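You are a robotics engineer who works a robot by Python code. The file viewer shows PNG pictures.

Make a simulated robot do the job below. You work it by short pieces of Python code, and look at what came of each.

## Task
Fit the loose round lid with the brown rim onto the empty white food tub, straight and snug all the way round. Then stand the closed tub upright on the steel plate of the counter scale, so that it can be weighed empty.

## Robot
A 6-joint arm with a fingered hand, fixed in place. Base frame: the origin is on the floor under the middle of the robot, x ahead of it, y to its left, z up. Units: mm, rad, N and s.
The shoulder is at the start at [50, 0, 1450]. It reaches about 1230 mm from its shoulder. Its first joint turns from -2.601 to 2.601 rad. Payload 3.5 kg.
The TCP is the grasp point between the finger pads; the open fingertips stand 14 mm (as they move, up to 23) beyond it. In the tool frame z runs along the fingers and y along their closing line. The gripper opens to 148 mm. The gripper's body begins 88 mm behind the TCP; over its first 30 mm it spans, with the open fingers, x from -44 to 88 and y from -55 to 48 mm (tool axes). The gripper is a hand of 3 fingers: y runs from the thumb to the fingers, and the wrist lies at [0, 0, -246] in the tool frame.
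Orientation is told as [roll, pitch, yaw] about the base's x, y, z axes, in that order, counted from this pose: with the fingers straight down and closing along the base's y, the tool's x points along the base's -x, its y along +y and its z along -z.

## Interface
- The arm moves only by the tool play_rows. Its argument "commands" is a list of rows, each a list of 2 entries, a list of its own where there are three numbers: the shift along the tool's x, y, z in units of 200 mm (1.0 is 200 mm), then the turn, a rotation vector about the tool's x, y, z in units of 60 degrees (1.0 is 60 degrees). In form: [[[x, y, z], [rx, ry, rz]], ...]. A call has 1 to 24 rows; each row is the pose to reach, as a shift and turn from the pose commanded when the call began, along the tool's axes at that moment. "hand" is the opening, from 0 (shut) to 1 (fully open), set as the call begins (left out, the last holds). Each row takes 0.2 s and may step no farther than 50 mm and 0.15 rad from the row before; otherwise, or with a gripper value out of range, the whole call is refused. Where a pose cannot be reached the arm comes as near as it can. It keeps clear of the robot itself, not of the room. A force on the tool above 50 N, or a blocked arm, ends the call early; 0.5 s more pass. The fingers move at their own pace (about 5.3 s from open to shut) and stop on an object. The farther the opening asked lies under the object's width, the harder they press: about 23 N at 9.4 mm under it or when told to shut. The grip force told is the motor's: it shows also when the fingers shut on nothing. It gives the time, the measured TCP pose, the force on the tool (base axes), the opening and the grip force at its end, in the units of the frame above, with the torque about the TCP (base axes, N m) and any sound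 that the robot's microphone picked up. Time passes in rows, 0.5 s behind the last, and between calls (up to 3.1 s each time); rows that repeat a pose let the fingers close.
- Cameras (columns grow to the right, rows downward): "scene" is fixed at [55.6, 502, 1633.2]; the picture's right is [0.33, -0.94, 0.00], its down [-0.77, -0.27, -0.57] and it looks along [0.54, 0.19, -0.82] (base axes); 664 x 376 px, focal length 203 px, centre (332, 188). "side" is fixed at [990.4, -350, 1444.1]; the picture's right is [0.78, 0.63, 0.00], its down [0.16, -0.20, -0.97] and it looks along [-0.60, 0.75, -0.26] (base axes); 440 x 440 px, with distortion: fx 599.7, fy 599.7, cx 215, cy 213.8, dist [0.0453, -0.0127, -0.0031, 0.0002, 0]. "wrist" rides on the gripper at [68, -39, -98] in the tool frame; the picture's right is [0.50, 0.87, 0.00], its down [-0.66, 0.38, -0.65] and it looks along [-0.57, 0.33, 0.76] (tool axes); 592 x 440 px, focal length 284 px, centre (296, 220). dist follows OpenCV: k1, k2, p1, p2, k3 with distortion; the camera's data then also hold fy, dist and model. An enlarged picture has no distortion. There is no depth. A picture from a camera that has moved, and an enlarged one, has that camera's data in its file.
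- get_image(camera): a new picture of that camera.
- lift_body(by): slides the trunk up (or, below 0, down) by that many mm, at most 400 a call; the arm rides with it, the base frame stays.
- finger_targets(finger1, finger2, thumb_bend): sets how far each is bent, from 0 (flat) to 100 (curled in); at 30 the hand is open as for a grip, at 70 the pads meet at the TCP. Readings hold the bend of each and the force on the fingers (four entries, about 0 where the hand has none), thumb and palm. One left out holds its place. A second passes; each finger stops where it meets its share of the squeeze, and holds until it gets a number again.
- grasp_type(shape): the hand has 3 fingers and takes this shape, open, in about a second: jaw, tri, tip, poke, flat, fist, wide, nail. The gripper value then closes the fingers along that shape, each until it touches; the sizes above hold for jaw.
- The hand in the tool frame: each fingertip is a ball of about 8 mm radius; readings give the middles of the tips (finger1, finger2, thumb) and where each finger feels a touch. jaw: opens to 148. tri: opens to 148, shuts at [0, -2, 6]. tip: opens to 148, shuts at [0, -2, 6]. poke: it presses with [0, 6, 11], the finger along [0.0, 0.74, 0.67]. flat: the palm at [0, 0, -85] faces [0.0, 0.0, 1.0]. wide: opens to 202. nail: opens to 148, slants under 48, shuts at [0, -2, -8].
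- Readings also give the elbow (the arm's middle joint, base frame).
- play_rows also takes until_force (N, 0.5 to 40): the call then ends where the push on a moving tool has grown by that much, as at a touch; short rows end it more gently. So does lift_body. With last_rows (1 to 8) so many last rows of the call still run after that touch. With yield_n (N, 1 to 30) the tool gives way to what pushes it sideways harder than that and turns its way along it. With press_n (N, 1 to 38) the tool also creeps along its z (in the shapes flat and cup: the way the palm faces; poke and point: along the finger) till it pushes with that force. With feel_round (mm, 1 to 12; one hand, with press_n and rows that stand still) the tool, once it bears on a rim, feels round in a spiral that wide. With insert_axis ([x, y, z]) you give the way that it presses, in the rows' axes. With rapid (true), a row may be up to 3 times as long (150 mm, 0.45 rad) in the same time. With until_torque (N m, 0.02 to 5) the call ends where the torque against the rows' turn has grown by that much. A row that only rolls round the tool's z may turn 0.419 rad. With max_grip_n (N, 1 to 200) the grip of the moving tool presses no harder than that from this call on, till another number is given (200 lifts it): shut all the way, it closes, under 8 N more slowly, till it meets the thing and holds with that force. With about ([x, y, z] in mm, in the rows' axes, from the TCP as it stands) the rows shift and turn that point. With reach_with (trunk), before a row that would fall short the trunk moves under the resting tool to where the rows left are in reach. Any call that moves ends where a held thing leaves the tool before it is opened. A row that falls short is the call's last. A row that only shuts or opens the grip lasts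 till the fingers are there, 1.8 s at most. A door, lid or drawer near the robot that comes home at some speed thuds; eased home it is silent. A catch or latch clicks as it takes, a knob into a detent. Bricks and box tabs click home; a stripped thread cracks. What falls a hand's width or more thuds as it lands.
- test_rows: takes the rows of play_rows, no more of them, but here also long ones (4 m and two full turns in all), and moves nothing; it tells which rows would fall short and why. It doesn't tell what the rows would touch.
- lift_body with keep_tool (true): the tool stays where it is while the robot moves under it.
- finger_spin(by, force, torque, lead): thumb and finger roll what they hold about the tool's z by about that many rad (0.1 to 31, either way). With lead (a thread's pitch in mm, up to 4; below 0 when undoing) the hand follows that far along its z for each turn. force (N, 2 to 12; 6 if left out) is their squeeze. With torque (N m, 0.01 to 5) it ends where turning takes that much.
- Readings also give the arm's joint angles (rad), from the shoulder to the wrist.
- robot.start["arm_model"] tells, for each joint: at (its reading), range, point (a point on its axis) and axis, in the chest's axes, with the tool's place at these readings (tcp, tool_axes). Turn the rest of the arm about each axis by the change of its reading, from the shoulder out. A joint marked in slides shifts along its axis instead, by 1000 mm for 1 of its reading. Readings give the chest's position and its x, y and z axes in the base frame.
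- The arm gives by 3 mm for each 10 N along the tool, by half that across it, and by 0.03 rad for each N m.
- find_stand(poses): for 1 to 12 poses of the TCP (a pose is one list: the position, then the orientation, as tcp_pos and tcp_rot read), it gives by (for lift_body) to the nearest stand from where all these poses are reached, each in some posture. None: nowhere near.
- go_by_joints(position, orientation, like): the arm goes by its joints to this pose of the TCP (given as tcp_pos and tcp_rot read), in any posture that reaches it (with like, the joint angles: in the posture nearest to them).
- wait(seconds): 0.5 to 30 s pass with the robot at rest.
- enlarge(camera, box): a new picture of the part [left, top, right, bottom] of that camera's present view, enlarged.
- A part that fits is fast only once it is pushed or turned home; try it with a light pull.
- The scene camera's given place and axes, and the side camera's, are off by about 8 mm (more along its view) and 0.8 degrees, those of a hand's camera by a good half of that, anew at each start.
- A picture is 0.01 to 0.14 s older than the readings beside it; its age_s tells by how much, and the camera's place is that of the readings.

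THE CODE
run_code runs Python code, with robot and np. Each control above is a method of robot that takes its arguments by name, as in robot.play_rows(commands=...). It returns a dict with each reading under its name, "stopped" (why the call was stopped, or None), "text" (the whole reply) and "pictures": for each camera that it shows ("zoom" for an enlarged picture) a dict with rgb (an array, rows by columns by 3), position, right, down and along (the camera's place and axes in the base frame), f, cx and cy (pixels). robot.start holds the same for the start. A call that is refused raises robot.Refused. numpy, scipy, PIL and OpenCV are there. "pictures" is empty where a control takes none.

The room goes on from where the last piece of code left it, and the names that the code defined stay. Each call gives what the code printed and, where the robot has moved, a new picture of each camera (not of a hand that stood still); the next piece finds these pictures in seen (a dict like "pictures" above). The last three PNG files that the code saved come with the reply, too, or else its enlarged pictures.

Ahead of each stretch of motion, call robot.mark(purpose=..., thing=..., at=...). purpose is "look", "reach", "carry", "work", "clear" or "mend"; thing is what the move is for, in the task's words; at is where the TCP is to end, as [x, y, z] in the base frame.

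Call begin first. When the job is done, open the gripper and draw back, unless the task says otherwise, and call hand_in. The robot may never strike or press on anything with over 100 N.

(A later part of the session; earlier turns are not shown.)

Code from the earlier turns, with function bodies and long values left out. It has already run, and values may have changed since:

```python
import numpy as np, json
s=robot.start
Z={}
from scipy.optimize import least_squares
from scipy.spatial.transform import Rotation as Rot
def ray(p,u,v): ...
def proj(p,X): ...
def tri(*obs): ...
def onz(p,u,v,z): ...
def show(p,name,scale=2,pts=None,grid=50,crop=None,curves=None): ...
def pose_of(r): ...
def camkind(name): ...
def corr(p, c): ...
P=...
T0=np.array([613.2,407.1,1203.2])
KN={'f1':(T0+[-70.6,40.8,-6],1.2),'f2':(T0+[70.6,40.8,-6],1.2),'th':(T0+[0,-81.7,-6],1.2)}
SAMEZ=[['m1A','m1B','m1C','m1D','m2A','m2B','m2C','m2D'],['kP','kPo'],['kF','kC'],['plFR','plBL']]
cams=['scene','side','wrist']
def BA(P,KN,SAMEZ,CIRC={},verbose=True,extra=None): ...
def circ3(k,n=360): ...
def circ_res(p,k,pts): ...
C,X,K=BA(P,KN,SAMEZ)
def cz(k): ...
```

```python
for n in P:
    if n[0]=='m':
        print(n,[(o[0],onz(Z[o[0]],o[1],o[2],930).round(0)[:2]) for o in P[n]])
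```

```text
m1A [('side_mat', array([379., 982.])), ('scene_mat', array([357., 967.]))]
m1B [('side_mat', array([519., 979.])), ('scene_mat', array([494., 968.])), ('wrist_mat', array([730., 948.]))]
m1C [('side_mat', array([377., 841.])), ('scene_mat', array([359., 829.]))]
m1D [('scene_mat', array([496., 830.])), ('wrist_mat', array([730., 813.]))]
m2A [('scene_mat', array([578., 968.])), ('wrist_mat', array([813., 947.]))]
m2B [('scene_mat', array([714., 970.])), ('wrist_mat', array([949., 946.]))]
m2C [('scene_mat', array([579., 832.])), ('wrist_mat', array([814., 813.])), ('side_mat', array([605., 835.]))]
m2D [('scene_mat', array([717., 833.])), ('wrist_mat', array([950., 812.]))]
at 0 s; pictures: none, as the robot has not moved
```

```python
P.update({
 'm1B':[('side_mat',335.5,172.5),('scene_mat',232,179)],
 'm2B':[('scene_mat',346,11),('wrist_mat',477.5,205.5)],
 'm2C':[('scene_mat',420,147.5),('side_mat',386,277.5)],
 'm2D':[('scene_mat',479,42),('wrist_mat',372,152)],
 'm3A':[('scene_mats',277,181),('wrist_mat',397,254.5)],
 'm3B':[('scene_mats',298,147),('wrist_mat',290,320)],
 'm3D':[('scene_mats',350,157),('wrist_mat',191.5,284.5)],
 'tubA':[('side_tub',95.5,294),('scene_tub',382,261.5),('wrist_tub',233,80.5)],
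})
P.pop('m1D');P.pop('m2A')
SAMEZ=[[n for n in P if n[0]=='m'],['kP','kPo','kF','kC'],['plFR','plBL']]
h=lambda L:[(a/2,b/2) for a,b in L]
CIRC={'tubtop':{'init':[570,612,1008,46],'obs':{
 'side_tub':h([(141,185),(170,141),(240,108),(320,96),(400,95),(500,104),(600,128),(690,168),(740,210),(751,245),(725,288),(650,320),(540,332),(420,325),(300,299),(200,256),(155,220)]),
 'scene_tub':[(200+a/3,50+b/3) for a,b in [(158,295),(180,215),(240,152),(320,116),(410,107),(500,121),(600,181),(655,250),(672,315),(650,400),(590,463),(510,492),(420,499),(320,486),(220,428),(172,360)]],
 'wrist_tub':h([(750,213),(660,238),(560,292),(470,366),(400,455),(362,535),(351,620),(368,690),(420,750),(500,781),(580,785),(680,765),(780,720),(870,655)])}}}
C,X,K=BA(P,KN,SAMEZ,CIRC)
show(Z['side_lid'],'a.png',3,crop=(60,110,400,300),grid=20);show(Z['scene_lid'],'b.png',3,crop=(180,20,480,360),grid=20)
```

```text
m1A side_mat [-0.2  0.1] [375.7 968.6 917.7]
m1A scene_mat [-0.  -0.2] [375.7 968.6 917.7]
m1B side_mat [-0.2 -0.1] [514.7 968.6 917.7]
m1B scene_mat [ 0.  -0.3] [514.7 968.6 917.7]
m1C side_mat [0.2 0.7] [375.6 828.6 917.9]
m1C scene_mat [-0.2  0.4] [375.6 828.6 917.9]
m2B scene_mat [ 0.3 -0.2] [738.4 968.2 917.6]
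m2B wrist_mat [0.3 0.1] [738.4 968.2 917.6]
m2C scene_mat [ 0.1 -0.1] [599.6 829.2 917.6]
m2C side_mat [-0.  -0.3] [599.6 829.2 917.6]
m2D scene_mat [-0.2  0.2] [739.3 829.2 917.8]
m2D wrist_mat [-0.2  0.1] [739.3 829.2 917.8]
kP side_keys [-0.6  0.5] [ 80.2 728.8 968.9]
kP scene_keys [-0.4 -0.5] [ 80.2 728.8 968.9]
kPo side_keys [-0.8 -0.2] [-19.7 728.4 968.7]
kPo scene_keys [-0.3 -0.7] [-19.7 728.4 968.7]
kF side_keys [-0.4  0.1] [ 96.8 783.6 968.8]
kF scene_keys [-0.2 -0.4] [ 96.8 783.6 968.8]
kC side_keys [-0.3  0. ] [-76.4 782.9 968.8]
kC scene_keys [-0.1 -0.3] [-76.4 782.9 968.8]
plFR side_scale [-0.1  0.1] [ 213.7  831.1 1021.3]
plFR scene_scale [-0.1 -0.1] [ 213.7  831.1 1021.3]
plBL side_scale [ 0.8 -0.5] [-153.9 1079.1 1021.3]
plBL scene_scale [0.4 0.8] [-153.9 1079.1 1021.3]
lidP side_lid [ 1.2 -0.1] [-10.3 639.7 907.7]
lidP scene_lid [0.6 1. ] [-10.3 639.7 907.7]
f1 scene_hand [ 0.2 -0.1] [ 542.4  448.3 1196.9]
f2 scene_hand [0.2 0.2] [ 684.   448.4 1197.4]
f2 side_hand2 [ 0.  -0.1] [ 684.   448.4 1197.4]
th scene_hand [-0.3  0.3] [ 612.8  324.3 1198. ]
th side_hand2 [0.4 0. ] [ 612.8  324.3 1198. ]
m3A scene_mats [-0.4 -0.4] [823.8 966.4 917.8]
m3A wrist_mat [-0.3 -0.7] [823.8 966.4 917.8]
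m3B scene_mats [ 0.9 -0.3] [964.6 970.2 917.5]
m3B wrist_mat [0.9 0.3] [964.6 970.2 917.5]
m3D scene_mats [-0.6  0.8] [966.3 829.7 917.8]
m3D wrist_mat [-0.7  0.5] [966.3 829.7 917.8]
tubA side_tub [-0.4  0.5] [548.2 564.7 937.1]
tubA scene_tub [-0.  -0.7] [548.2 564.7 937.1]
tubA wrist_tub [ 0.3 -0. ] [548.2 564.7 937.1]
tubtop side_tub rms 0.18 [ 573.7  607.1 1006.4   54.6]
tubtop scene_tub rms 0.52 [ 573.7  607.1 1006.4   54.6]
tubtop wrist_tub rms 0.26 [ 573.7  607.1 1006.4   54.6]
scene [ 0.6 -0.6  7.6] [0.3  0.56 0.53]
side [-1.3  2.7  1.9] [-0.49 -0.3  -0.11]
wrist [0.4 0.2 8. ] [-0.37  0.16 -0.19]
cost 27.68333908644027 sd {'tubtop': array([1.3, 1.5, 1.5, 0.3])}
at 0 s; pictures: a.png, b.png
```

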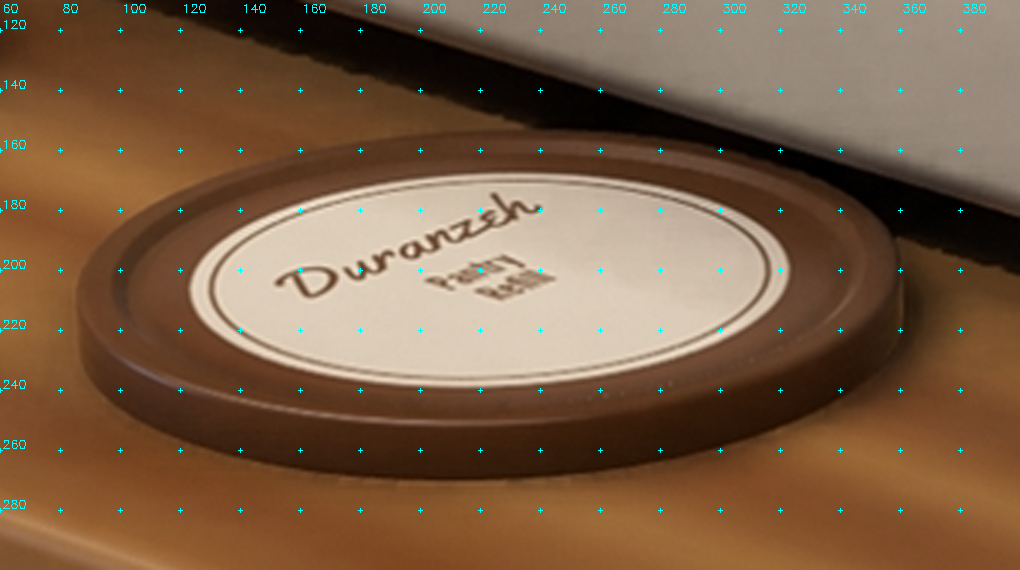

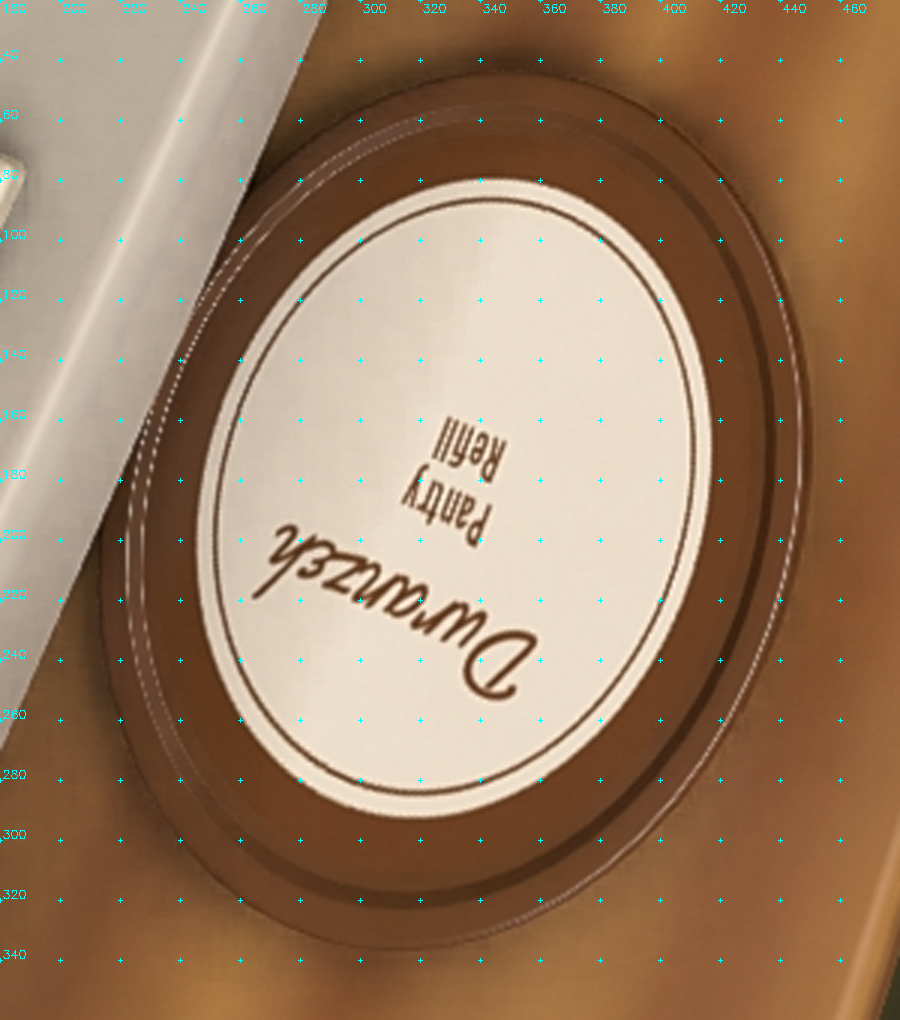

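```python
sa=lambda L:[(60+a/3,110+b/3) for a,b in L]
sb=lambda L:[(180+a/3,20+b/3) for a,b in L]
P.pop('lidP')
CIRC['label']={'init':[-10,640,908,42],'obs':{
 'side_lid':sa([(190,290),(215,248),(300,205),(400,181),(520,172),(640,182),(740,216),(790,270),(760,318),(680,358),(580,380),(460,387),(340,375),(240,343)]),
 'scene_lid':sb([(495,178),(600,206),(680,305),(712,440),(690,580),(620,710),(520,793),(420,818),(320,790),(235,700),(197,550),(222,410),(300,275),(400,197)])}}
C,X,K=BA(P,KN,SAMEZ,CIRC,verbose=False)
print(K)
def fitc(obs,init,fix={}):
    idx=[i for i in range(4) if i not in fix]
    def full(x):
        k=np.array(init,float)
        for i,v in fix.items():k[i]=v
        k[idx]=x;return k
    f=lambda x:np.concatenate([circ_res(p,full(x),pts) for p,pts in obs])
    so=least_squares(f,np.array(init,float)[idx]);return full(so.x).round(1),np.sqrt((so.fun**2).mean()).round(2)
L=K['label']
print('lid top',fitc([(cz('side_lid'),sa([(110,345),(200,390),(330,416),(450,423),(600,414),(130,226),(250,168),(400,136),(550,128),(700,146),(820,185)])),(cz('scene_lid'),sb([(800,440),(780,600),(700,770),(560,905),(125,560),(140,430),(210,280),(740,200)]))],[L[0],L[1],910,56],{0:L[0],1:L[1]}))
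print('lid bot',fitc([(cz('side_lid'),sa([(82,365),(130,418),(230,456),(350,475),(470,479),(600,468),(750,436),(860,382),(903,320)])),(cz('scene_lid'),sb([(100,600),(125,760),(200,875),(500,71),(360,104),(620,92)]))],[L[0],L[1],900,56],{0:L[0],1:L[1]}))
T=K['tubtop']
print('tub bot',fitc([(cz('side_tub'),h([(160,735),(200,780),(280,820),(380,843),(470,849),(560,839),(630,810)])),(cz('wrist_tub'),h([(234,370),(255,280),(320,185),(420,115),(520,93)])),(cz('scene_tub'),[(200+a/3,50+b/3) for a,b in [(220,680),(300,735),(400,752),(490,730),(550,685)]])],[T[0],T[1],900,48]))
# counter edge, keypad front
for k,L_,z in [('scene_keys',h([(1240,10),(1130,380),(1018,740)]),900),('scene_keys',h([(860,120),(730,410),(590,730)]),962),('scene_keys',h([(885,135),(760,425),(620,745)]),915),('side_keys',h([(45,368),(600,520)]),962),('side_keys',h([(45,468),(600,632)]),910),('scene_tub',[(494,5),(378,370)],900),('scene_scale',[(450,90),(320,43),(93,306)],1021.3)]:
    print(k,z,[onz(cz(k),u,v,z).round(0) for u,v in L_])
Z['side_left']=robot.enlarge(camera='side',box=[40,170,200,330])['pictures']['zoom']
Z['side_top']=robot.enlarge(camera='side',box=[180,0,440,260])['pictures']['zoom']
show(Z['side_left'],'a.png');show(Z['side_top'],'b.png');show(s['pictures']['scene'],'c.png')
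```

```text
scene [1.1 0.2 8.5] [0.38 0.55 0.52]
side [-1.5  2.6  1.1] [-0.49 -0.29 -0.16]
wrist [0.3 0.2 8. ] [-0.41  0.14 -0.18]
cost 27.321285299504297 sd {'tubtop': array([1.3, 1.5, 1.5, 0.3]), 'label': array([3.9, 2.5, 2.2, 0.3])}
{'tubtop': array([ 574.06894376,  607.01279673, 1006.57747971,   54.56274117]), 'label': array([ -8.47874064, 637.94772509, 908.04163899,  41.98467028])}
lid top (array([ -8.5, 637.9, 908.5,  56.4]), np.float64(1.25))
lid bot (array([ -8.5, 637.9, 901.8,  59.2]), np.float64(0.94))
tub bot (array([574.2, 606.9, 900.4,  46.3]), np.float64(0.47))
scene_keys 900 [array([235., 551., 900.]), array([ 72., 548., 900.]), array([-51., 548., 900.])]
scene_keys 962 [array([123., 691., 962.]), array([ 11., 691., 962.]), array([-88., 690., 962.])]
scene_keys 915 [array([125., 690., 915.]), array([  7., 690., 915.]), array([-98., 690., 915.])]
side_keys 962 [array([-145.,  679.,  962.]), array([135., 681., 962.])]
side_keys 910 [array([-170.,  699.,  910.]), array([118., 701., 910.])]
scene_tub 900 [array([850., 547., 900.]), array([489., 548., 900.])]
scene_scale 1021.3 [array([ 214.,  830., 1021.]), array([ 217., 1081., 1021.]), array([-153., 1081., 1021.])]
at 0 s; pictures: a.png, b.png, c.png
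```

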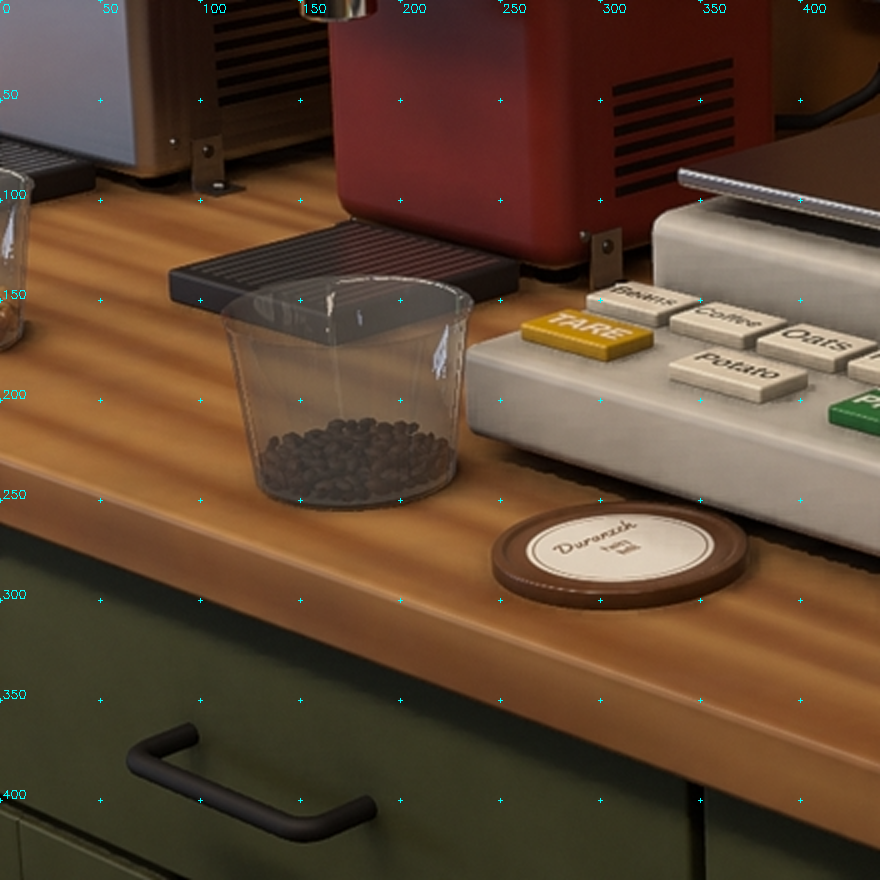

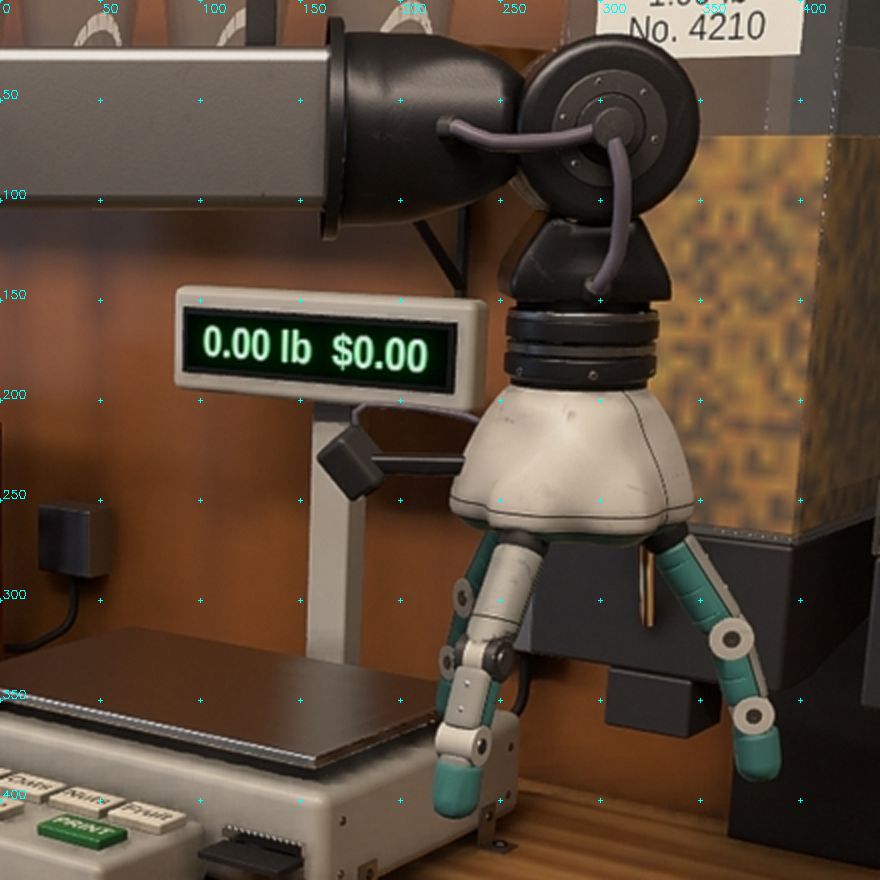

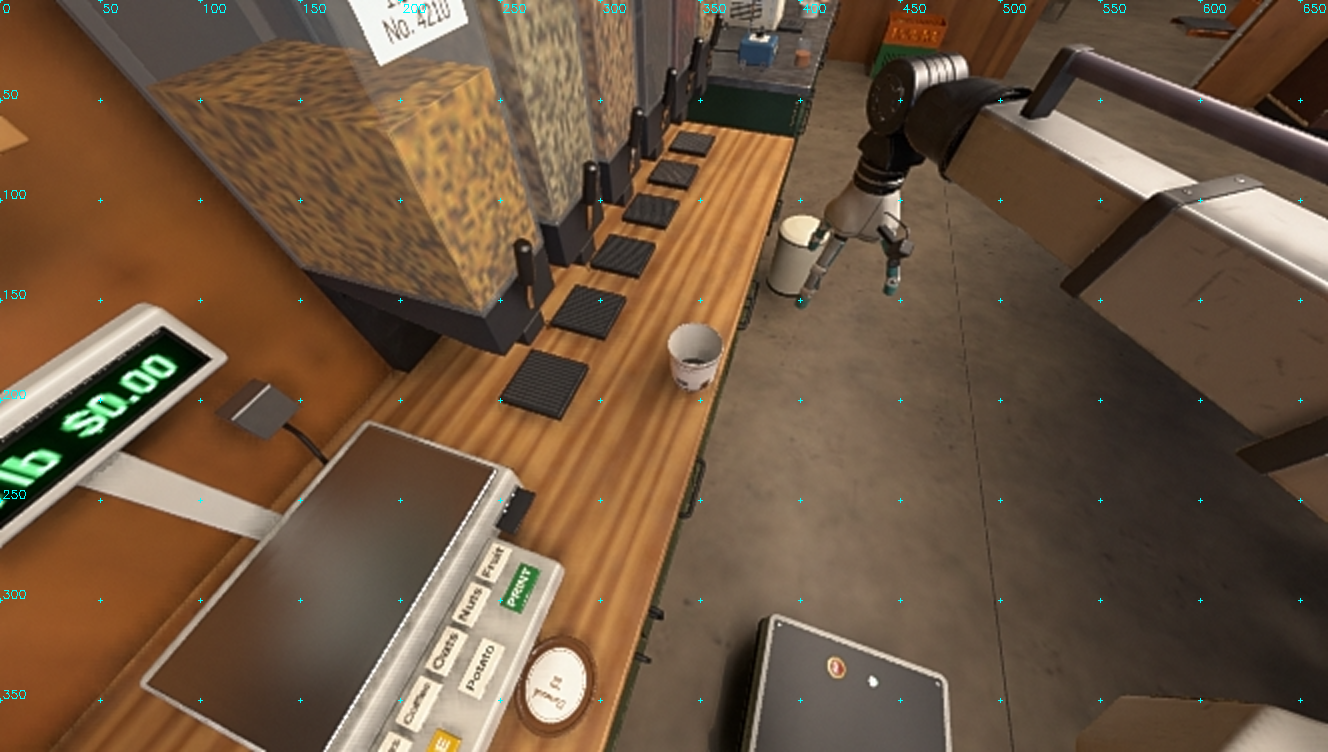

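```python
R0=np.diag([-1.,1,-1])
def rows_for(p0,R_0,pts,Rs=None):
    out=[]
    for i,p in enumerate(pts):
        d=R_0.T@(np.array(p,float)-p0)/200
        rv=[0,0,0] if Rs is None else Rot.from_matrix(R_0.T@Rs[i]).as_rotvec()/np.radians(60)
        out.append([[float(a) for a in d],[float(a) for a in rv]])
    return out
print(robot.test_rows(commands=rows_for(T0,R0,[[300,530,1150],[-8.5,638,1010],[-8.5,638,920]]))['text'])
print(robot.find_stand(poses=[[-8.5,638,920,0,0,0],[574,607,1020,0,0,0],[31,940,1140,0,0,0]])['text'])
print('cup',onz(cz('side_left'),179,238,900), onz(cz('side_left'),229,232,900))
print('lid top',fitc([(cz('side_lid'),sa([(110,345),(200,390),(330,416),(450,423),(600,414),(130,226),(250,168),(400,136),(550,128),(700,146),(820,185)])),(cz('scene_lid'),sb([(800,440),(780,600),(700,770),(560,905)]))],[L[0],L[1],910,56],{0:L[0],1:L[1]}))
cv=lambda k,ks:[proj(cz(k),circ3(q,120)) for q in ks]
ks=[[L[0],L[1],909.5,57.5],[L[0],L[1],900.5,57.5]]
show(Z['side_lid'],'a.png',3,crop=(60,110,400,300),grid=0,curves=cv('side_lid',ks));show(Z['scene_lid'],'b.png',3,crop=(180,20,480,360),grid=0,curves=cv('scene_lid',ks))
print(tri((cz('side_keys'),302,258),(cz('scene_keys'),432,56)), tri((cz('side_keys'),302,314),(cz('scene_keys'),442,65)))
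```

```text
would fall short: row 1, 2, 3 (row 1: the arm can't take that pose from this posture; short by 329.0 mm and 0.0 rad; no clear posture reaches the last pose from here; with reach_with the robot looks for a place from which the rows are in reach)
fingertips at the last pose, as now bent (base frame): [[-80.0, 679.0, 915.0], [62.0, 679.0, 915.0], [-9.0, 556.0, 915.0]]
by: None
cup [-190.7488046   641.02572475  900.        ] [-166.10126298  683.67720112  900.        ]
lid top (array([ -8.5, 637.9, 908.8,  57.2]), np.float64(0.4))
(array([126.8, 692.3, 958.3]), [np.float64(0.3), np.float64(0.3)]) (array([127.1, 691.8, 916.3]), [np.float64(0.4), np.float64(0.4)])
at 0 s; pictures: scene, wrist, side, a.png, b.png
```

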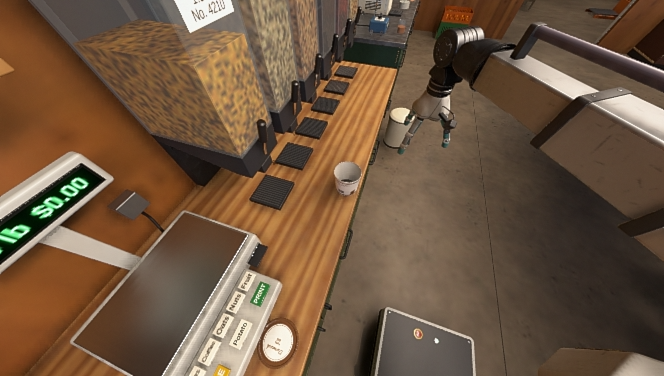

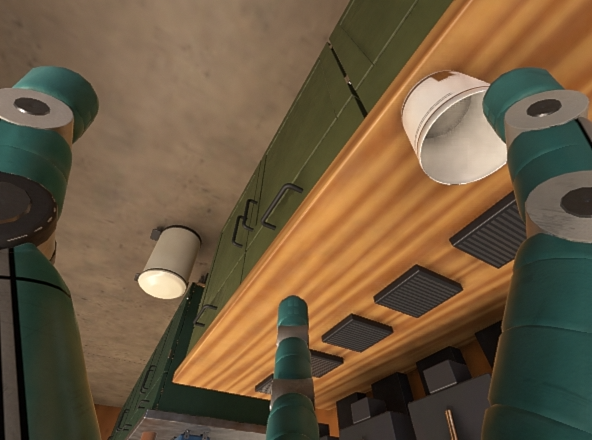

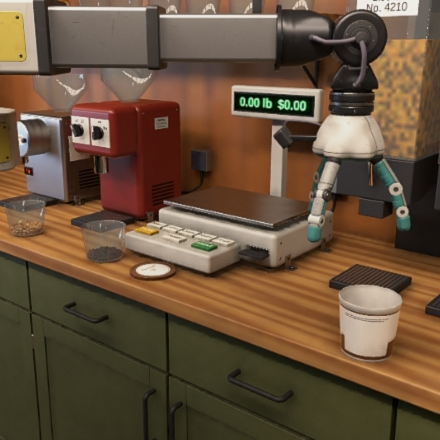

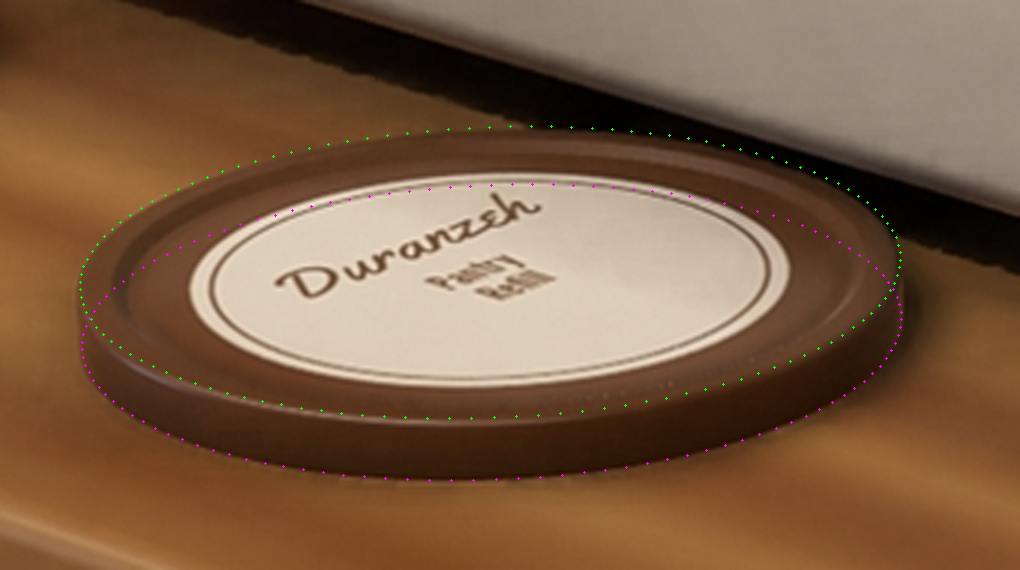

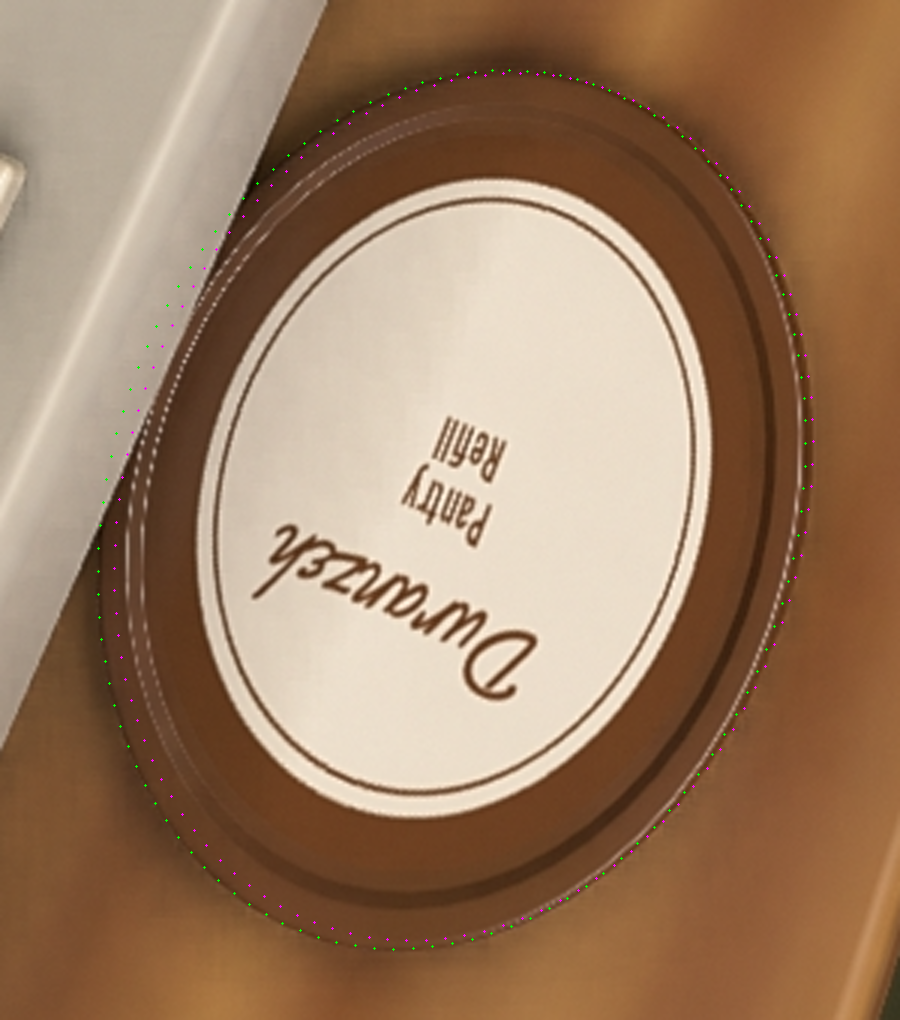

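```python
for dz in [0,-5,-10,-20,-30,-40,-50,-80]:
    print(dz,robot.test_rows(commands=rows_for(T0,R0,[T0+[0,0,dz]]))['text'].split('\n')[0])
print(robot.test_rows(commands=rows_for(T0,R0,[[300,530,T0[2]],[-8.5,638,T0[2]]]))['text'])
for p in [[-8.5,638,920,0,0,0],[-8.5,638,1010,0,0,0],[574,607,1020,0,0,0],[31,940,1140,0,0,0]]:
    print(p,robot.find_stand(poses=[p])['text'])
print([m for m in dir(robot) if not m.startswith('_')])
```

```text
0 every row is in reach
-5 would fall short: row 1 (row 1: the arm can't take that pose from this posture; short by 5.0 mm and 0.0 rad; no clear posture reaches the last pose from here; with reach_with the robot looks for a place from which the rows are in reach)
-10 would fall short: row 1 (row 1: the arm can't take that pose from this posture; short by 10.0 mm and 0.0 rad; no clear posture reaches the last pose from here; with reach_with the robot looks for a place from which the rows are in reach)
-20 would fall short: row 1 (row 1: the arm can't take that pose from this posture; short by 20.0 mm and 0.0 rad; no clear posture reaches the last pose from here; with reach_with the robot looks for a place from which the rows are in reach)
-30 would fall short: row 1 (row 1: the arm can't take that pose from this posture; short by 30.0 mm and 0.0 rad; no clear posture reaches the last pose from here; with reach_with the robot looks for a place from which the rows are in reach)
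-40 would fall short: row 1 (row 1: the arm can't take that pose from this posture; short by 39.0 mm and 0.0 rad; no clear posture reaches the last pose from here; with reach_with the robot looks for a place from which the rows are in reach)
-50 would fall short: row 1 (row 1: the arm can't take that pose from this posture; short by 49.0 mm and 0.0 rad; the last pose is in reach with the trunk moved by -50.0 mm; with reach_with the robot looks for a place from which the rows are in reach)
-80 would fall short: row 1 (row 1: the arm can't take that pose from this posture; short by 79.0 mm and 0.0 rad; no clear posture reaches the last pose from here; with reach_with the robot looks for a place from which the rows are in reach)
every row is in reach
fingertips at the last pose, as now bent (base frame): [[-80.0, 679.0, 1198.0], [62.0, 679.0, 1198.0], [-9.0, 556.0, 1198.0]]
[-8.5, 638, 920, 0, 0, 0] by: None
[-8.5, 638, 1010, 0, 0, 0] by: None
[574, 607, 1020, 0, 0, 0] by: None
[31, 940, 1140, 0, 0, 0] by: None
['Refused', 'start']
at 0 s; pictures: scene, wrist, side
```

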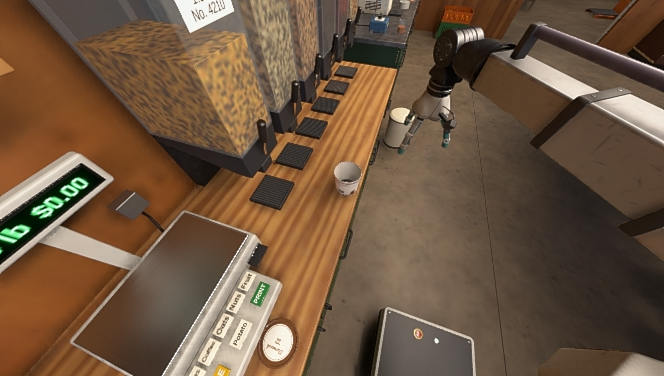

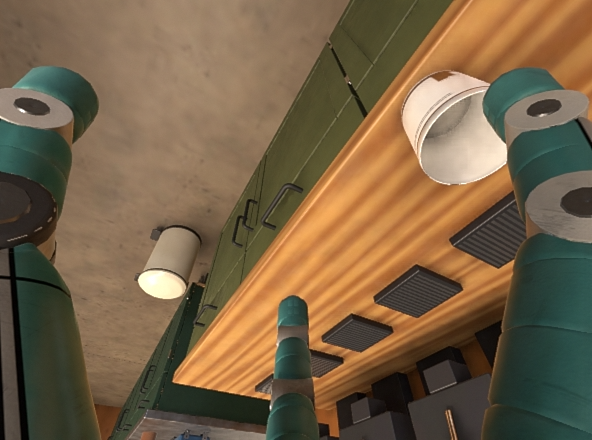

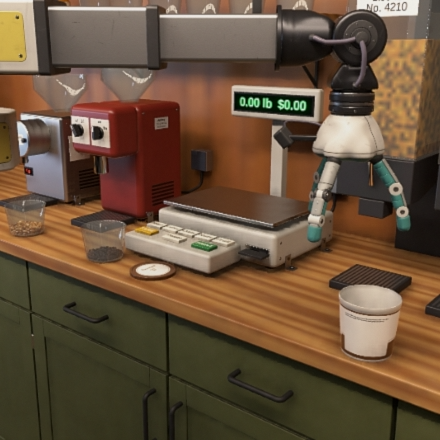

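```python
def prof(D,vmax=46.,ramp=3):
    n=1
    while True:
        w=np.array([min(i+1,n-i,ramp+.5) for i in range(n)],float)
        if D*w.max()/w.sum()<=vmax*w.max()/(ramp+.5): return np.cumsum(w)/w.sum()
        n+=1
def brief(r):
    print(r['text'])
goal=np.array([-8.5,634,T0[2]])
pts=[T0+(goal-T0)*t for t in prof(np.linalg.norm(goal-T0))]
pts[-1]=pts[-1]+[0,0,-15]
print(len(pts))
robot.mark(purpose='reach',thing='loose round lid with the brown rim',at=[-8.5,634,1005])
r=robot.play_rows(commands=rows_for(T0,R0,pts),hand=0.87);brief(r)
if np.linalg.norm(np.array(r['tcp_pos'][:2])-goal[:2])<5:
    r=robot.lift_body(by=1005-r['tcp_pos'][2]);brief(r)
```

```text
17
clock: 3.9
tcp_pos: [2.6, 630.2, 1203.7]
tcp_rot: [-0.001, 0.001, 0.001]
wrist_force: [0.2, -0.5, 0.8]
ft_torque: [0.05, 0.03, 0.03]
gripper_width: 127.3
grip_force: 0.1
shape: jaw
bend: [36.0, 35.0, 36.0]
finger forces: [0.1, 0.1, 0.0, 0.0, 0.0, 0.1]
fingertips: [[62.1, 36.1, 5.4], [-62.8, 36.0, 6.3], [0.3, -71.7, 6.0]]
joint angles: [-1.646, 0.0, 0.091, 0.101, 0.0, -1.571, 0.075]
elbow: [9.8, 528.4, 1448.7]
out of reach, approached as far as the arm can: row 17 (row 17: the arm can't take that pose from this posture; short by 19.0 mm and 0.0 rad)
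joints allow a turn about the tool's z of: [2.793, -2.967]
trunk travel left (down, up): [-965.0, 5.0]
chest position: [-0.4, 0.6, 1448.6]
chest axes: [[1.0, 0.0, 0.0001], [0.0, 1.0, -0.0002], [-0.0001, 0.0002, 1.0]]
at 4 s; pictures: scene, wrist, side
```

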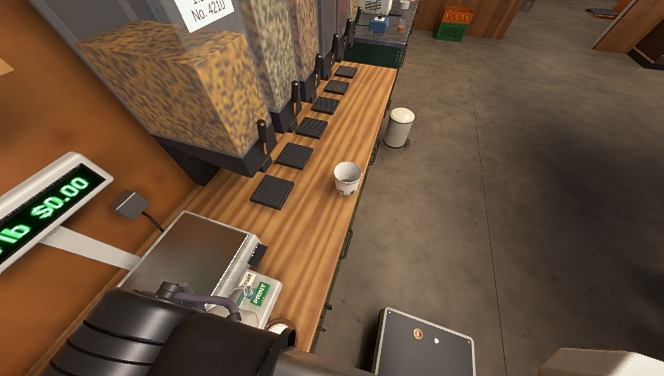

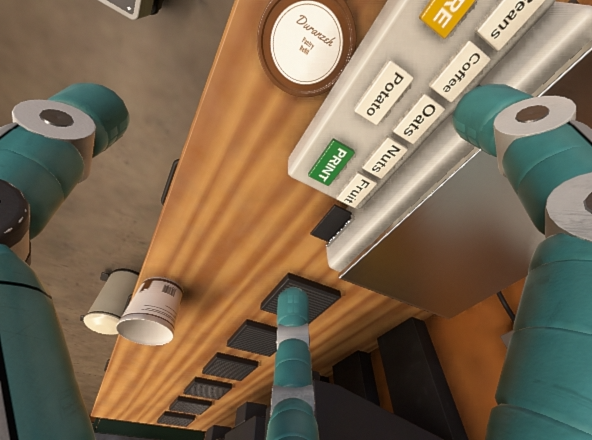

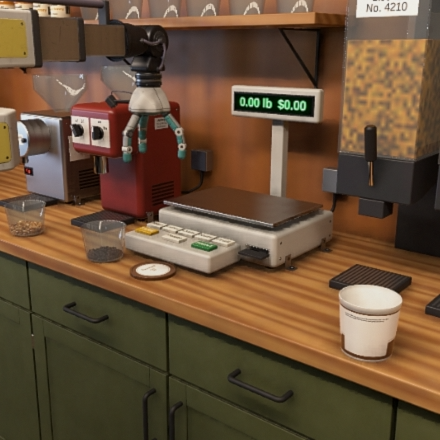

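```python
r1=r
Z['side_hand3']=robot.enlarge(camera='side',box=[110,90,195,175])['pictures']['zoom']
Z['wrist_lid1']=robot.enlarge(camera='wrist',box=[235,0,505,200])['pictures']['zoom']
Z['wrist_tub1']=robot.enlarge(camera='wrist',box=[100,240,360,380])['pictures']['zoom']
show(Z['side_hand3'],'a.png');show(Z['wrist_lid1'],'b.png');show(Z['wrist_tub1'],'c.png')
print(Z['wrist_lid1']['position'])
```

```text
[ -64.4  589.7 1300.8]
at 4 s; pictures: a.png, b.png, c.png
```

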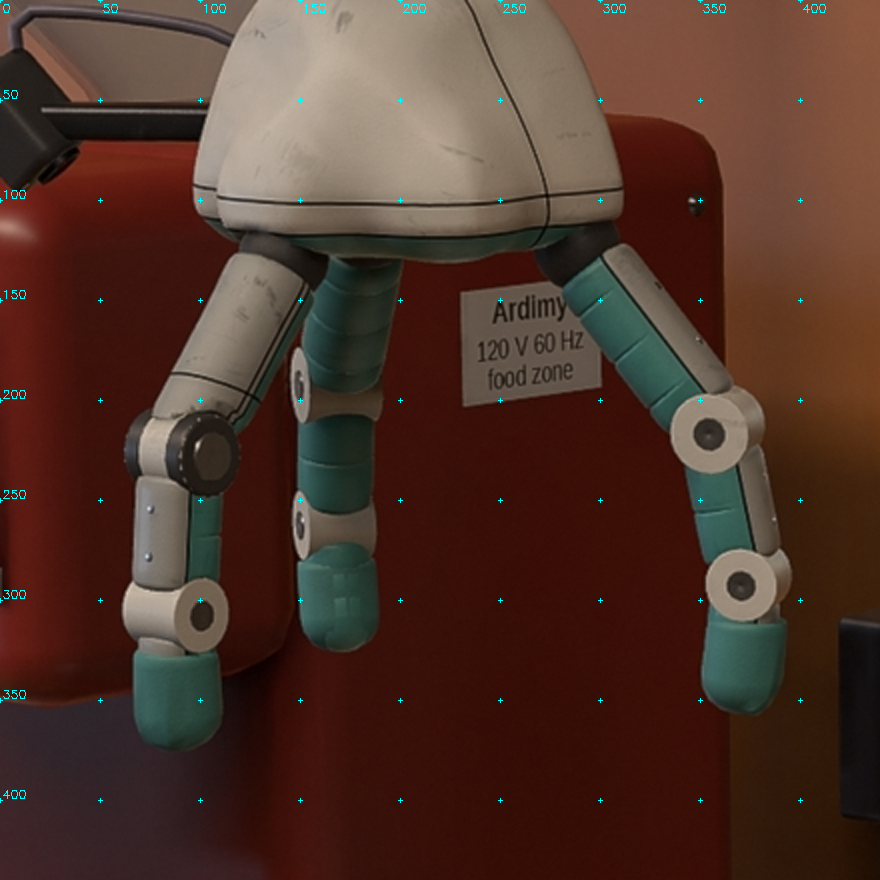

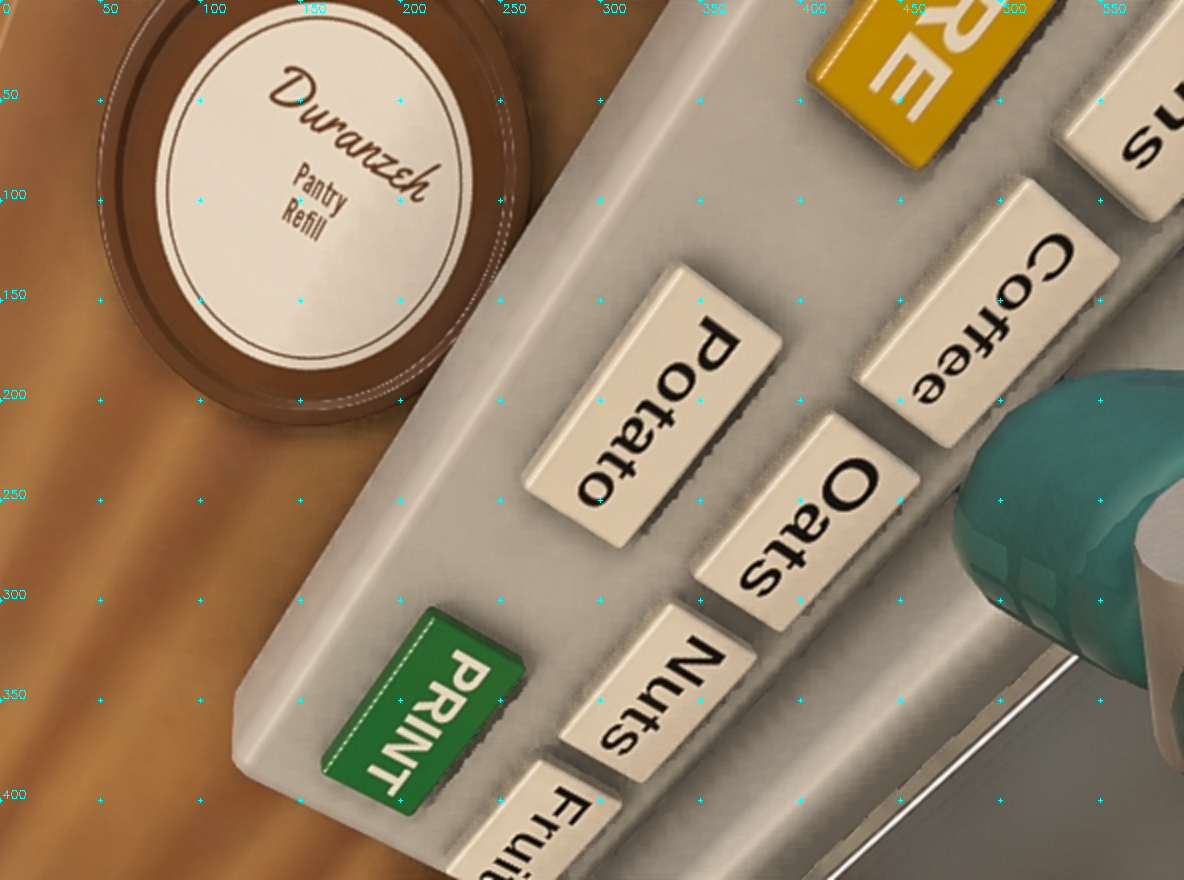

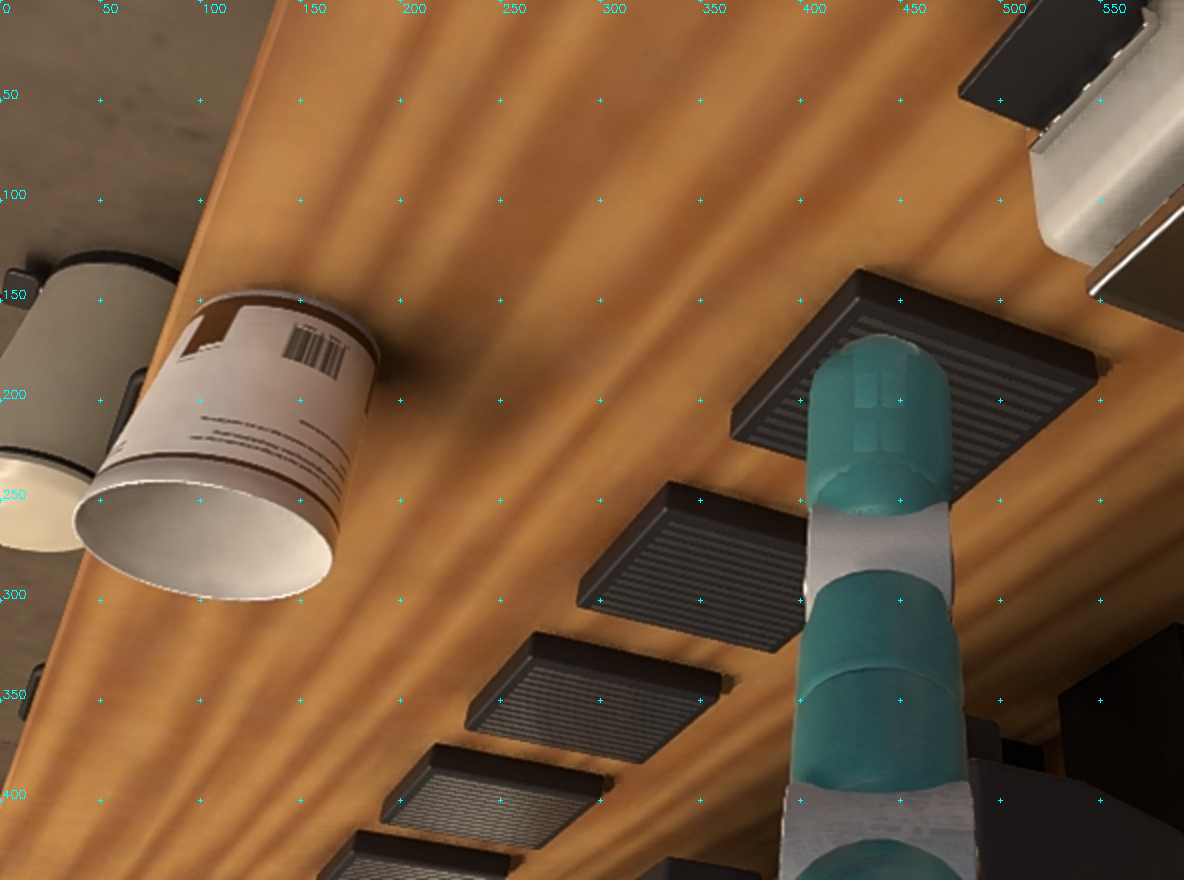

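```python
print(pts[-2])
T1=np.array([3.3,629.5,1203.2])
P['kP'].append(('wrist_lid1',212.5,356));P['kPo'].append(('wrist_lid1',327,205));P['kC'].append(('wrist_lid1',494,158.5))
P['m1A'].append(('wrist_tub1',549.5,189));P['m2D'].append(('wrist_tub1',288,303));P['m2B'].append(('wrist_tub1',387,326.5));P['plFR'].append(('wrist_tub1',545,148))
P['thb']=[('side_hand3',88.5,356)];P['f2b']=[('side_hand3',371,338.5)];P['f1b']=[('side_hand3',169,308)]
KN.update({'f1b':(T1+[-62.4,36,-6],1.2),'f2b':(T1+[62.4,36,-6],1.2),'thb':(T1+[0,-71.8,-6],1.2)})
def edge_refine(p,k,sign,w=5,n=72,mask=None,chan=None,thr=8):
    g=p['rgb'].astype(np.float32);g=g.mean(2) if chan is None else g[...,chan]
    from scipy.ndimage import map_coordinates
    q=proj(p,circ3(k,n));c=proj(p,np.array(k[:3]))[0]
    t=np.roll(q,-1,0)-np.roll(q,1,0);t/=np.linalg.norm(t,axis=1)[:,None];nn=np.stack([t[:,1],-t[:,0]],1)
    nn*=np.sign(((q-c)*nn).sum(1))[:,None];out=[]
    ss=np.arange(-w,w+.01,.25)
    for a,b in zip(q,nn):
        xy=a+ss[:,None]*b
        if xy.min()<2 or xy[:,0].max()>g.shape[1]-2 or xy[:,1].max()>g.shape[0]-2: continue
        if mask is not None and not mask(a): continue
        v=map_coordinates(g,[xy[:,1]-.5,xy[:,0]-.5],order=1);d=sign*(v[8:]-v[:-8]);i=d.argmax()
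        if d[i]>thr: out.append(xy[i+4])
    return out
CIRC['label']['obs']['wrist_lid1']=h([(156,185),(175,95),(230,25),(400,30),(455,105),(473,190),(450,285),(390,350),(310,370),(230,343),(172,268)])
CIRC['tubtop']['obs']['wrist_tub1']=h([(75,520),(100,490),(160,480),(230,489),(300,517),(332,560),(305,591),(245,600),(170,590),(100,558)])
C,X,K=BA(P,KN,SAMEZ,CIRC,verbose=False)
for k in CIRC['label']['obs']: CIRC['label']['obs'][k]=edge_refine(cz(k),K['label'],-1,w=3.5,chan=2,thr=40)
C,X,K=BA(P,KN,SAMEZ,CIRC)
print([onz(cz('wrist_lid1'),u,v,916).round(1) for u,v in h([(665,5),(450,370),(240,685)])])
print(tri((cz('side_keys'),302,258),(cz('scene_keys'),432,56),(cz('wrist_lid1'),123,381)))
```

```text
[   3.81089109  629.50693069 1203.2       ]
scene [ 0.4 -1.2  8.4] [0.23 0.59 0.44]
side [0.5 1.8 0.7] [-0.56 -0.39 -0.07]
wrist [-0.  -1.2 12.2] [-0.33  0.37  0.06]
cost 60.559395007487346 sd {'tubtop': array([0.8, 0.8, 0.8, 0.1]), 'label': array([0.9, 1. , 0.8, 0.1])}
m1A side_mat [-0.5  0.1] [375.1 968.  916.2]
m1A scene_mat [-0.1  0.3] [375.1 968.  916.2]
m1A wrist_tub1 [-0.1  1.4] [375.1 968.  916.2]
m1B side_mat [-0.2 -0.2] [514.5 968.3 916.3]
m1B scene_mat [ 0.  -0.3] [514.5 968.3 916.3]
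m1C side_mat [0.3 0.8] [375.6 828.2 916.6]
m1C scene_mat [-0.2  0.5] [375.6 828.2 916.6]
m2B scene_mat [ 0.4 -0.4] [738.4 968.1 916.4]
m2B wrist_mat [ 0.1 -0.4] [738.4 968.1 916.4]
m2B wrist_tub1 [0.4 0.1] [738.4 968.1 916.4]
m2C scene_mat [ 0.1 -0. ] [599.6 829.2 916.4]
m2C side_mat [ 0.  -0.2] [599.6 829.2 916.4]
m2D scene_mat [-0.1  0.3] [739.2 829.1 916.5]
m2D wrist_mat [-0.5 -0.1] [739.2 829.1 916.5]
m2D wrist_tub1 [0.3 0.1] [739.2 829.1 916.5]
kP side_keys [-1.1  1. ] [ 79.3 728.1 967. ]
kP scene_keys [-0.7  0.8] [ 79.3 728.1 967. ]
kP wrist_lid1 [-0.3  2.1] [ 79.3 728.1 967. ]
kPo side_keys [-0.9  0.2] [-20.3 727.9 967. ]
kPo scene_keys [-0.6  0.2] [-20.3 727.9 967. ]
kPo wrist_lid1 [-0.5  1. ] [-20.3 727.9 967. ]
kF side_keys [-0.1  0.5] [ 96.8 783.1 967.1]
kF scene_keys [-0.2 -0.1] [ 96.8 783.1 967.1]
kC side_keys [-0.3  0.3] [-76.9 782.3 967.1]
kC scene_keys [-0.4  0.3] [-76.9 782.3 967.1]
kC wrist_lid1 [-0.3  0.6] [-76.9 782.3 967.1]
plFR side_scale [ 0.3 -0.2] [ 214.   830.4 1020.5]
plFR scene_scale [ 0.1 -0.4] [ 214.   830.4 1020.5]
plFR wrist_tub1 [ 0.1 -1. ] [ 214.   830.4 1020.5]
plBL side_scale [ 0.9 -1.1] [-154.  1077.5 1020.3]
plBL scene_scale [0.5 0.9] [-154.  1077.5 1020.3]
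f1 scene_hand [ 0.3 -0.1] [ 542.4  448.5 1196.9]
f2 scene_hand [0.3 0.2] [ 684.4  448.8 1197.1]
f2 side_hand2 [-0.1 -0.2] [ 684.4  448.8 1197.1]
th scene_hand [-0.2  0.4] [ 613.3  324.7 1197.9]
th side_hand2 [ 0.3 -0.1] [ 613.3  324.7 1197.9]
m3A scene_mats [-0.4 -0.6] [823.7 966.5 916.5]
m3A wrist_mat [-0.3 -0.9] [823.7 966.5 916.5]
m3B scene_mats [ 1.  -0.2] [964.1 970.2 916.2]
m3B wrist_mat [1.  0.5] [964.1 970.2 916.2]
m3D scene_mats [-0.6  1.4] [965.7 829.7 916.5]
m3D wrist_mat [-0.7  1.1] [965.7 829.7 916.5]
tubA side_tub [-0.3  0.4] [548.6 564.8 936.5]
tubA scene_tub [-0.2 -0.8] [548.6 564.8 936.5]
tubA wrist_tub [ 0.1 -0.4] [548.6 564.8 936.5]
thb side_hand3 [0.6 0.1] [   2.3  556.7 1197.5]
f2b side_hand3 [-0.3  0. ] [  66.3  666.  1197.2]
f1b side_hand3 [0.4 0.2] [ -59.7  665.  1197.6]
tubtop side_tub rms 0.2 [ 574.1  607.1 1005.7   54.4]
tubtop scene_tub rms 0.5 [ 574.1  607.1 1005.7   54.4]
tubtop wrist_tub rms 0.17 [ 574.1  607.1 1005.7   54.4]
tubtop wrist_tub1 rms 0.22 [ 574.1  607.1 1005.7   54.4]
label side_lid rms 0.12 [ -9.4 637.6 907.   42.1]
label scene_lid rms 0.12 [ -9.4 637.6 907.   42.1]
label wrist_lid1 rms 0.15 [ -9.4 637.6 907.   42.1]
scene [ 0.4 -1.   8.5] [0.25 0.6  0.42]
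side [0.9 1.5 1.4] [-0.58 -0.4  -0.08]
wrist [-0.2 -0.9 11.7] [-0.31  0.38  0.05]
cost 44.951085322986266 sd {'tubtop': array([0.8, 0.8, 0.8, 0.1]), 'label': array([0.9, 1. , 0.8, 0.1])}
[array([-87.3, 688. , 916. ]), array([  5.3, 691.5, 916. ]), array([121.2, 688.7, 916. ])]
(array([125.5, 692.9, 956.3]), [np.float64(0.7), np.float64(1.1), np.float64(1.1)])
at 4 s; pictures: none, as the robot has not moved
```

```python
cmd=np.array([3.8,629.5,1203.2])
def move_xy(x,y,vmax=46.,hold=0,**kw):
    global cmd
    g=np.array([x,y,cmd[2]]);D=np.linalg.norm(g-cmd)
    pts=[cmd+(g-cmd)*t for t in prof(D,vmax)]+[g]*hold
    r=robot.play_rows(commands=rows_for(cmd,R0,pts),**kw)
    if r['stopped'] is None: cmd=g
    else: cmd=np.array(r['tcp_pos'],float)
    return r
def lift(by,**kw):
    global cmd
    r=robot.lift_body(by=float(by),**kw)
    cmd=cmd.copy();cmd[2]=cmd[2]+by if r['stopped'] is None else r['tcp_pos'][2]
    return r
robot.mark(purpose='reach',thing='loose round lid with the brown rim',at=[-9.4,634.5,915])
r=move_xy(-9.4,634.5);print(r['tcp_pos'],r['stopped'])
if np.linalg.norm(np.array(r['tcp_pos'][:2])-cmd[:2])<3:
    r=lift(985-cmd[2]);brief(r)
    Z['wrist_lid2']=robot.get_image(camera='wrist')['pictures']['wrist']
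    Z['side_h4']=robot.enlarge(camera='side',box=[100,185,215,300])['pictures']['zoom']
    L=K['label']
    e=edge_refine(cz('wrist_lid2'),L,-1,w=6,chan=2,thr=40)
    print(len(e),fitc([(cz('wrist_lid2'),e)],L,{3:L[3]}),fitc([(cz('wrist_lid2'),e)],L,{2:L[2]}),Z['wrist_lid2']['position'])
    show(Z['wrist_lid2'],'a.png',curves=cv('wrist_lid2',[L]),pts=e,grid=0);show(Z['side_h4'],'b.png')
```

```text
[-11.3, 635.2, 1203.9] None
clock: 7.6
tcp_pos: [-10.2, 635.2, 984.7]
tcp_rot: [-0.001, 0.001, 0.001]
wrist_force: [-0.8, 0.0, -0.5]
ft_torque: [0.0, 0.0, 0.02]
gripper_width: 127.3
grip_force: 0.1
shape: jaw
bend: [36.0, 35.0, 36.0]
finger forces: [0.0, 0.1, 0.0, 0.0, 0.1, 0.1]
fingertips: [[62.1, 36.1, 5.4], [-62.8, 36.0, 6.3], [0.3, -71.7, 6.0]]
joint angles: [-1.667, 0.0, 0.094, 0.105, 0.0, -1.571, 0.096]
elbow: [-2.6, 533.4, 1232.8]
trunk travel left (down, up): [-747.0, 223.0]
chest position: [-0.2, 0.2, 1229.5]
chest axes: [[1.0, 0.0, 0.0], [0.0, 1.0, -0.0001], [0.0, 0.0001, 1.0]]
72 (array([ -8.7, 637.9, 908. ,  42.1]), np.float64(0.11)) (array([ -8.3, 638.2, 907. ,  42.3]), np.float64(0.12)) [ -78.4  594.6 1082.3]
at 8 s; pictures: scene, wrist, side, a.png, b.png
```

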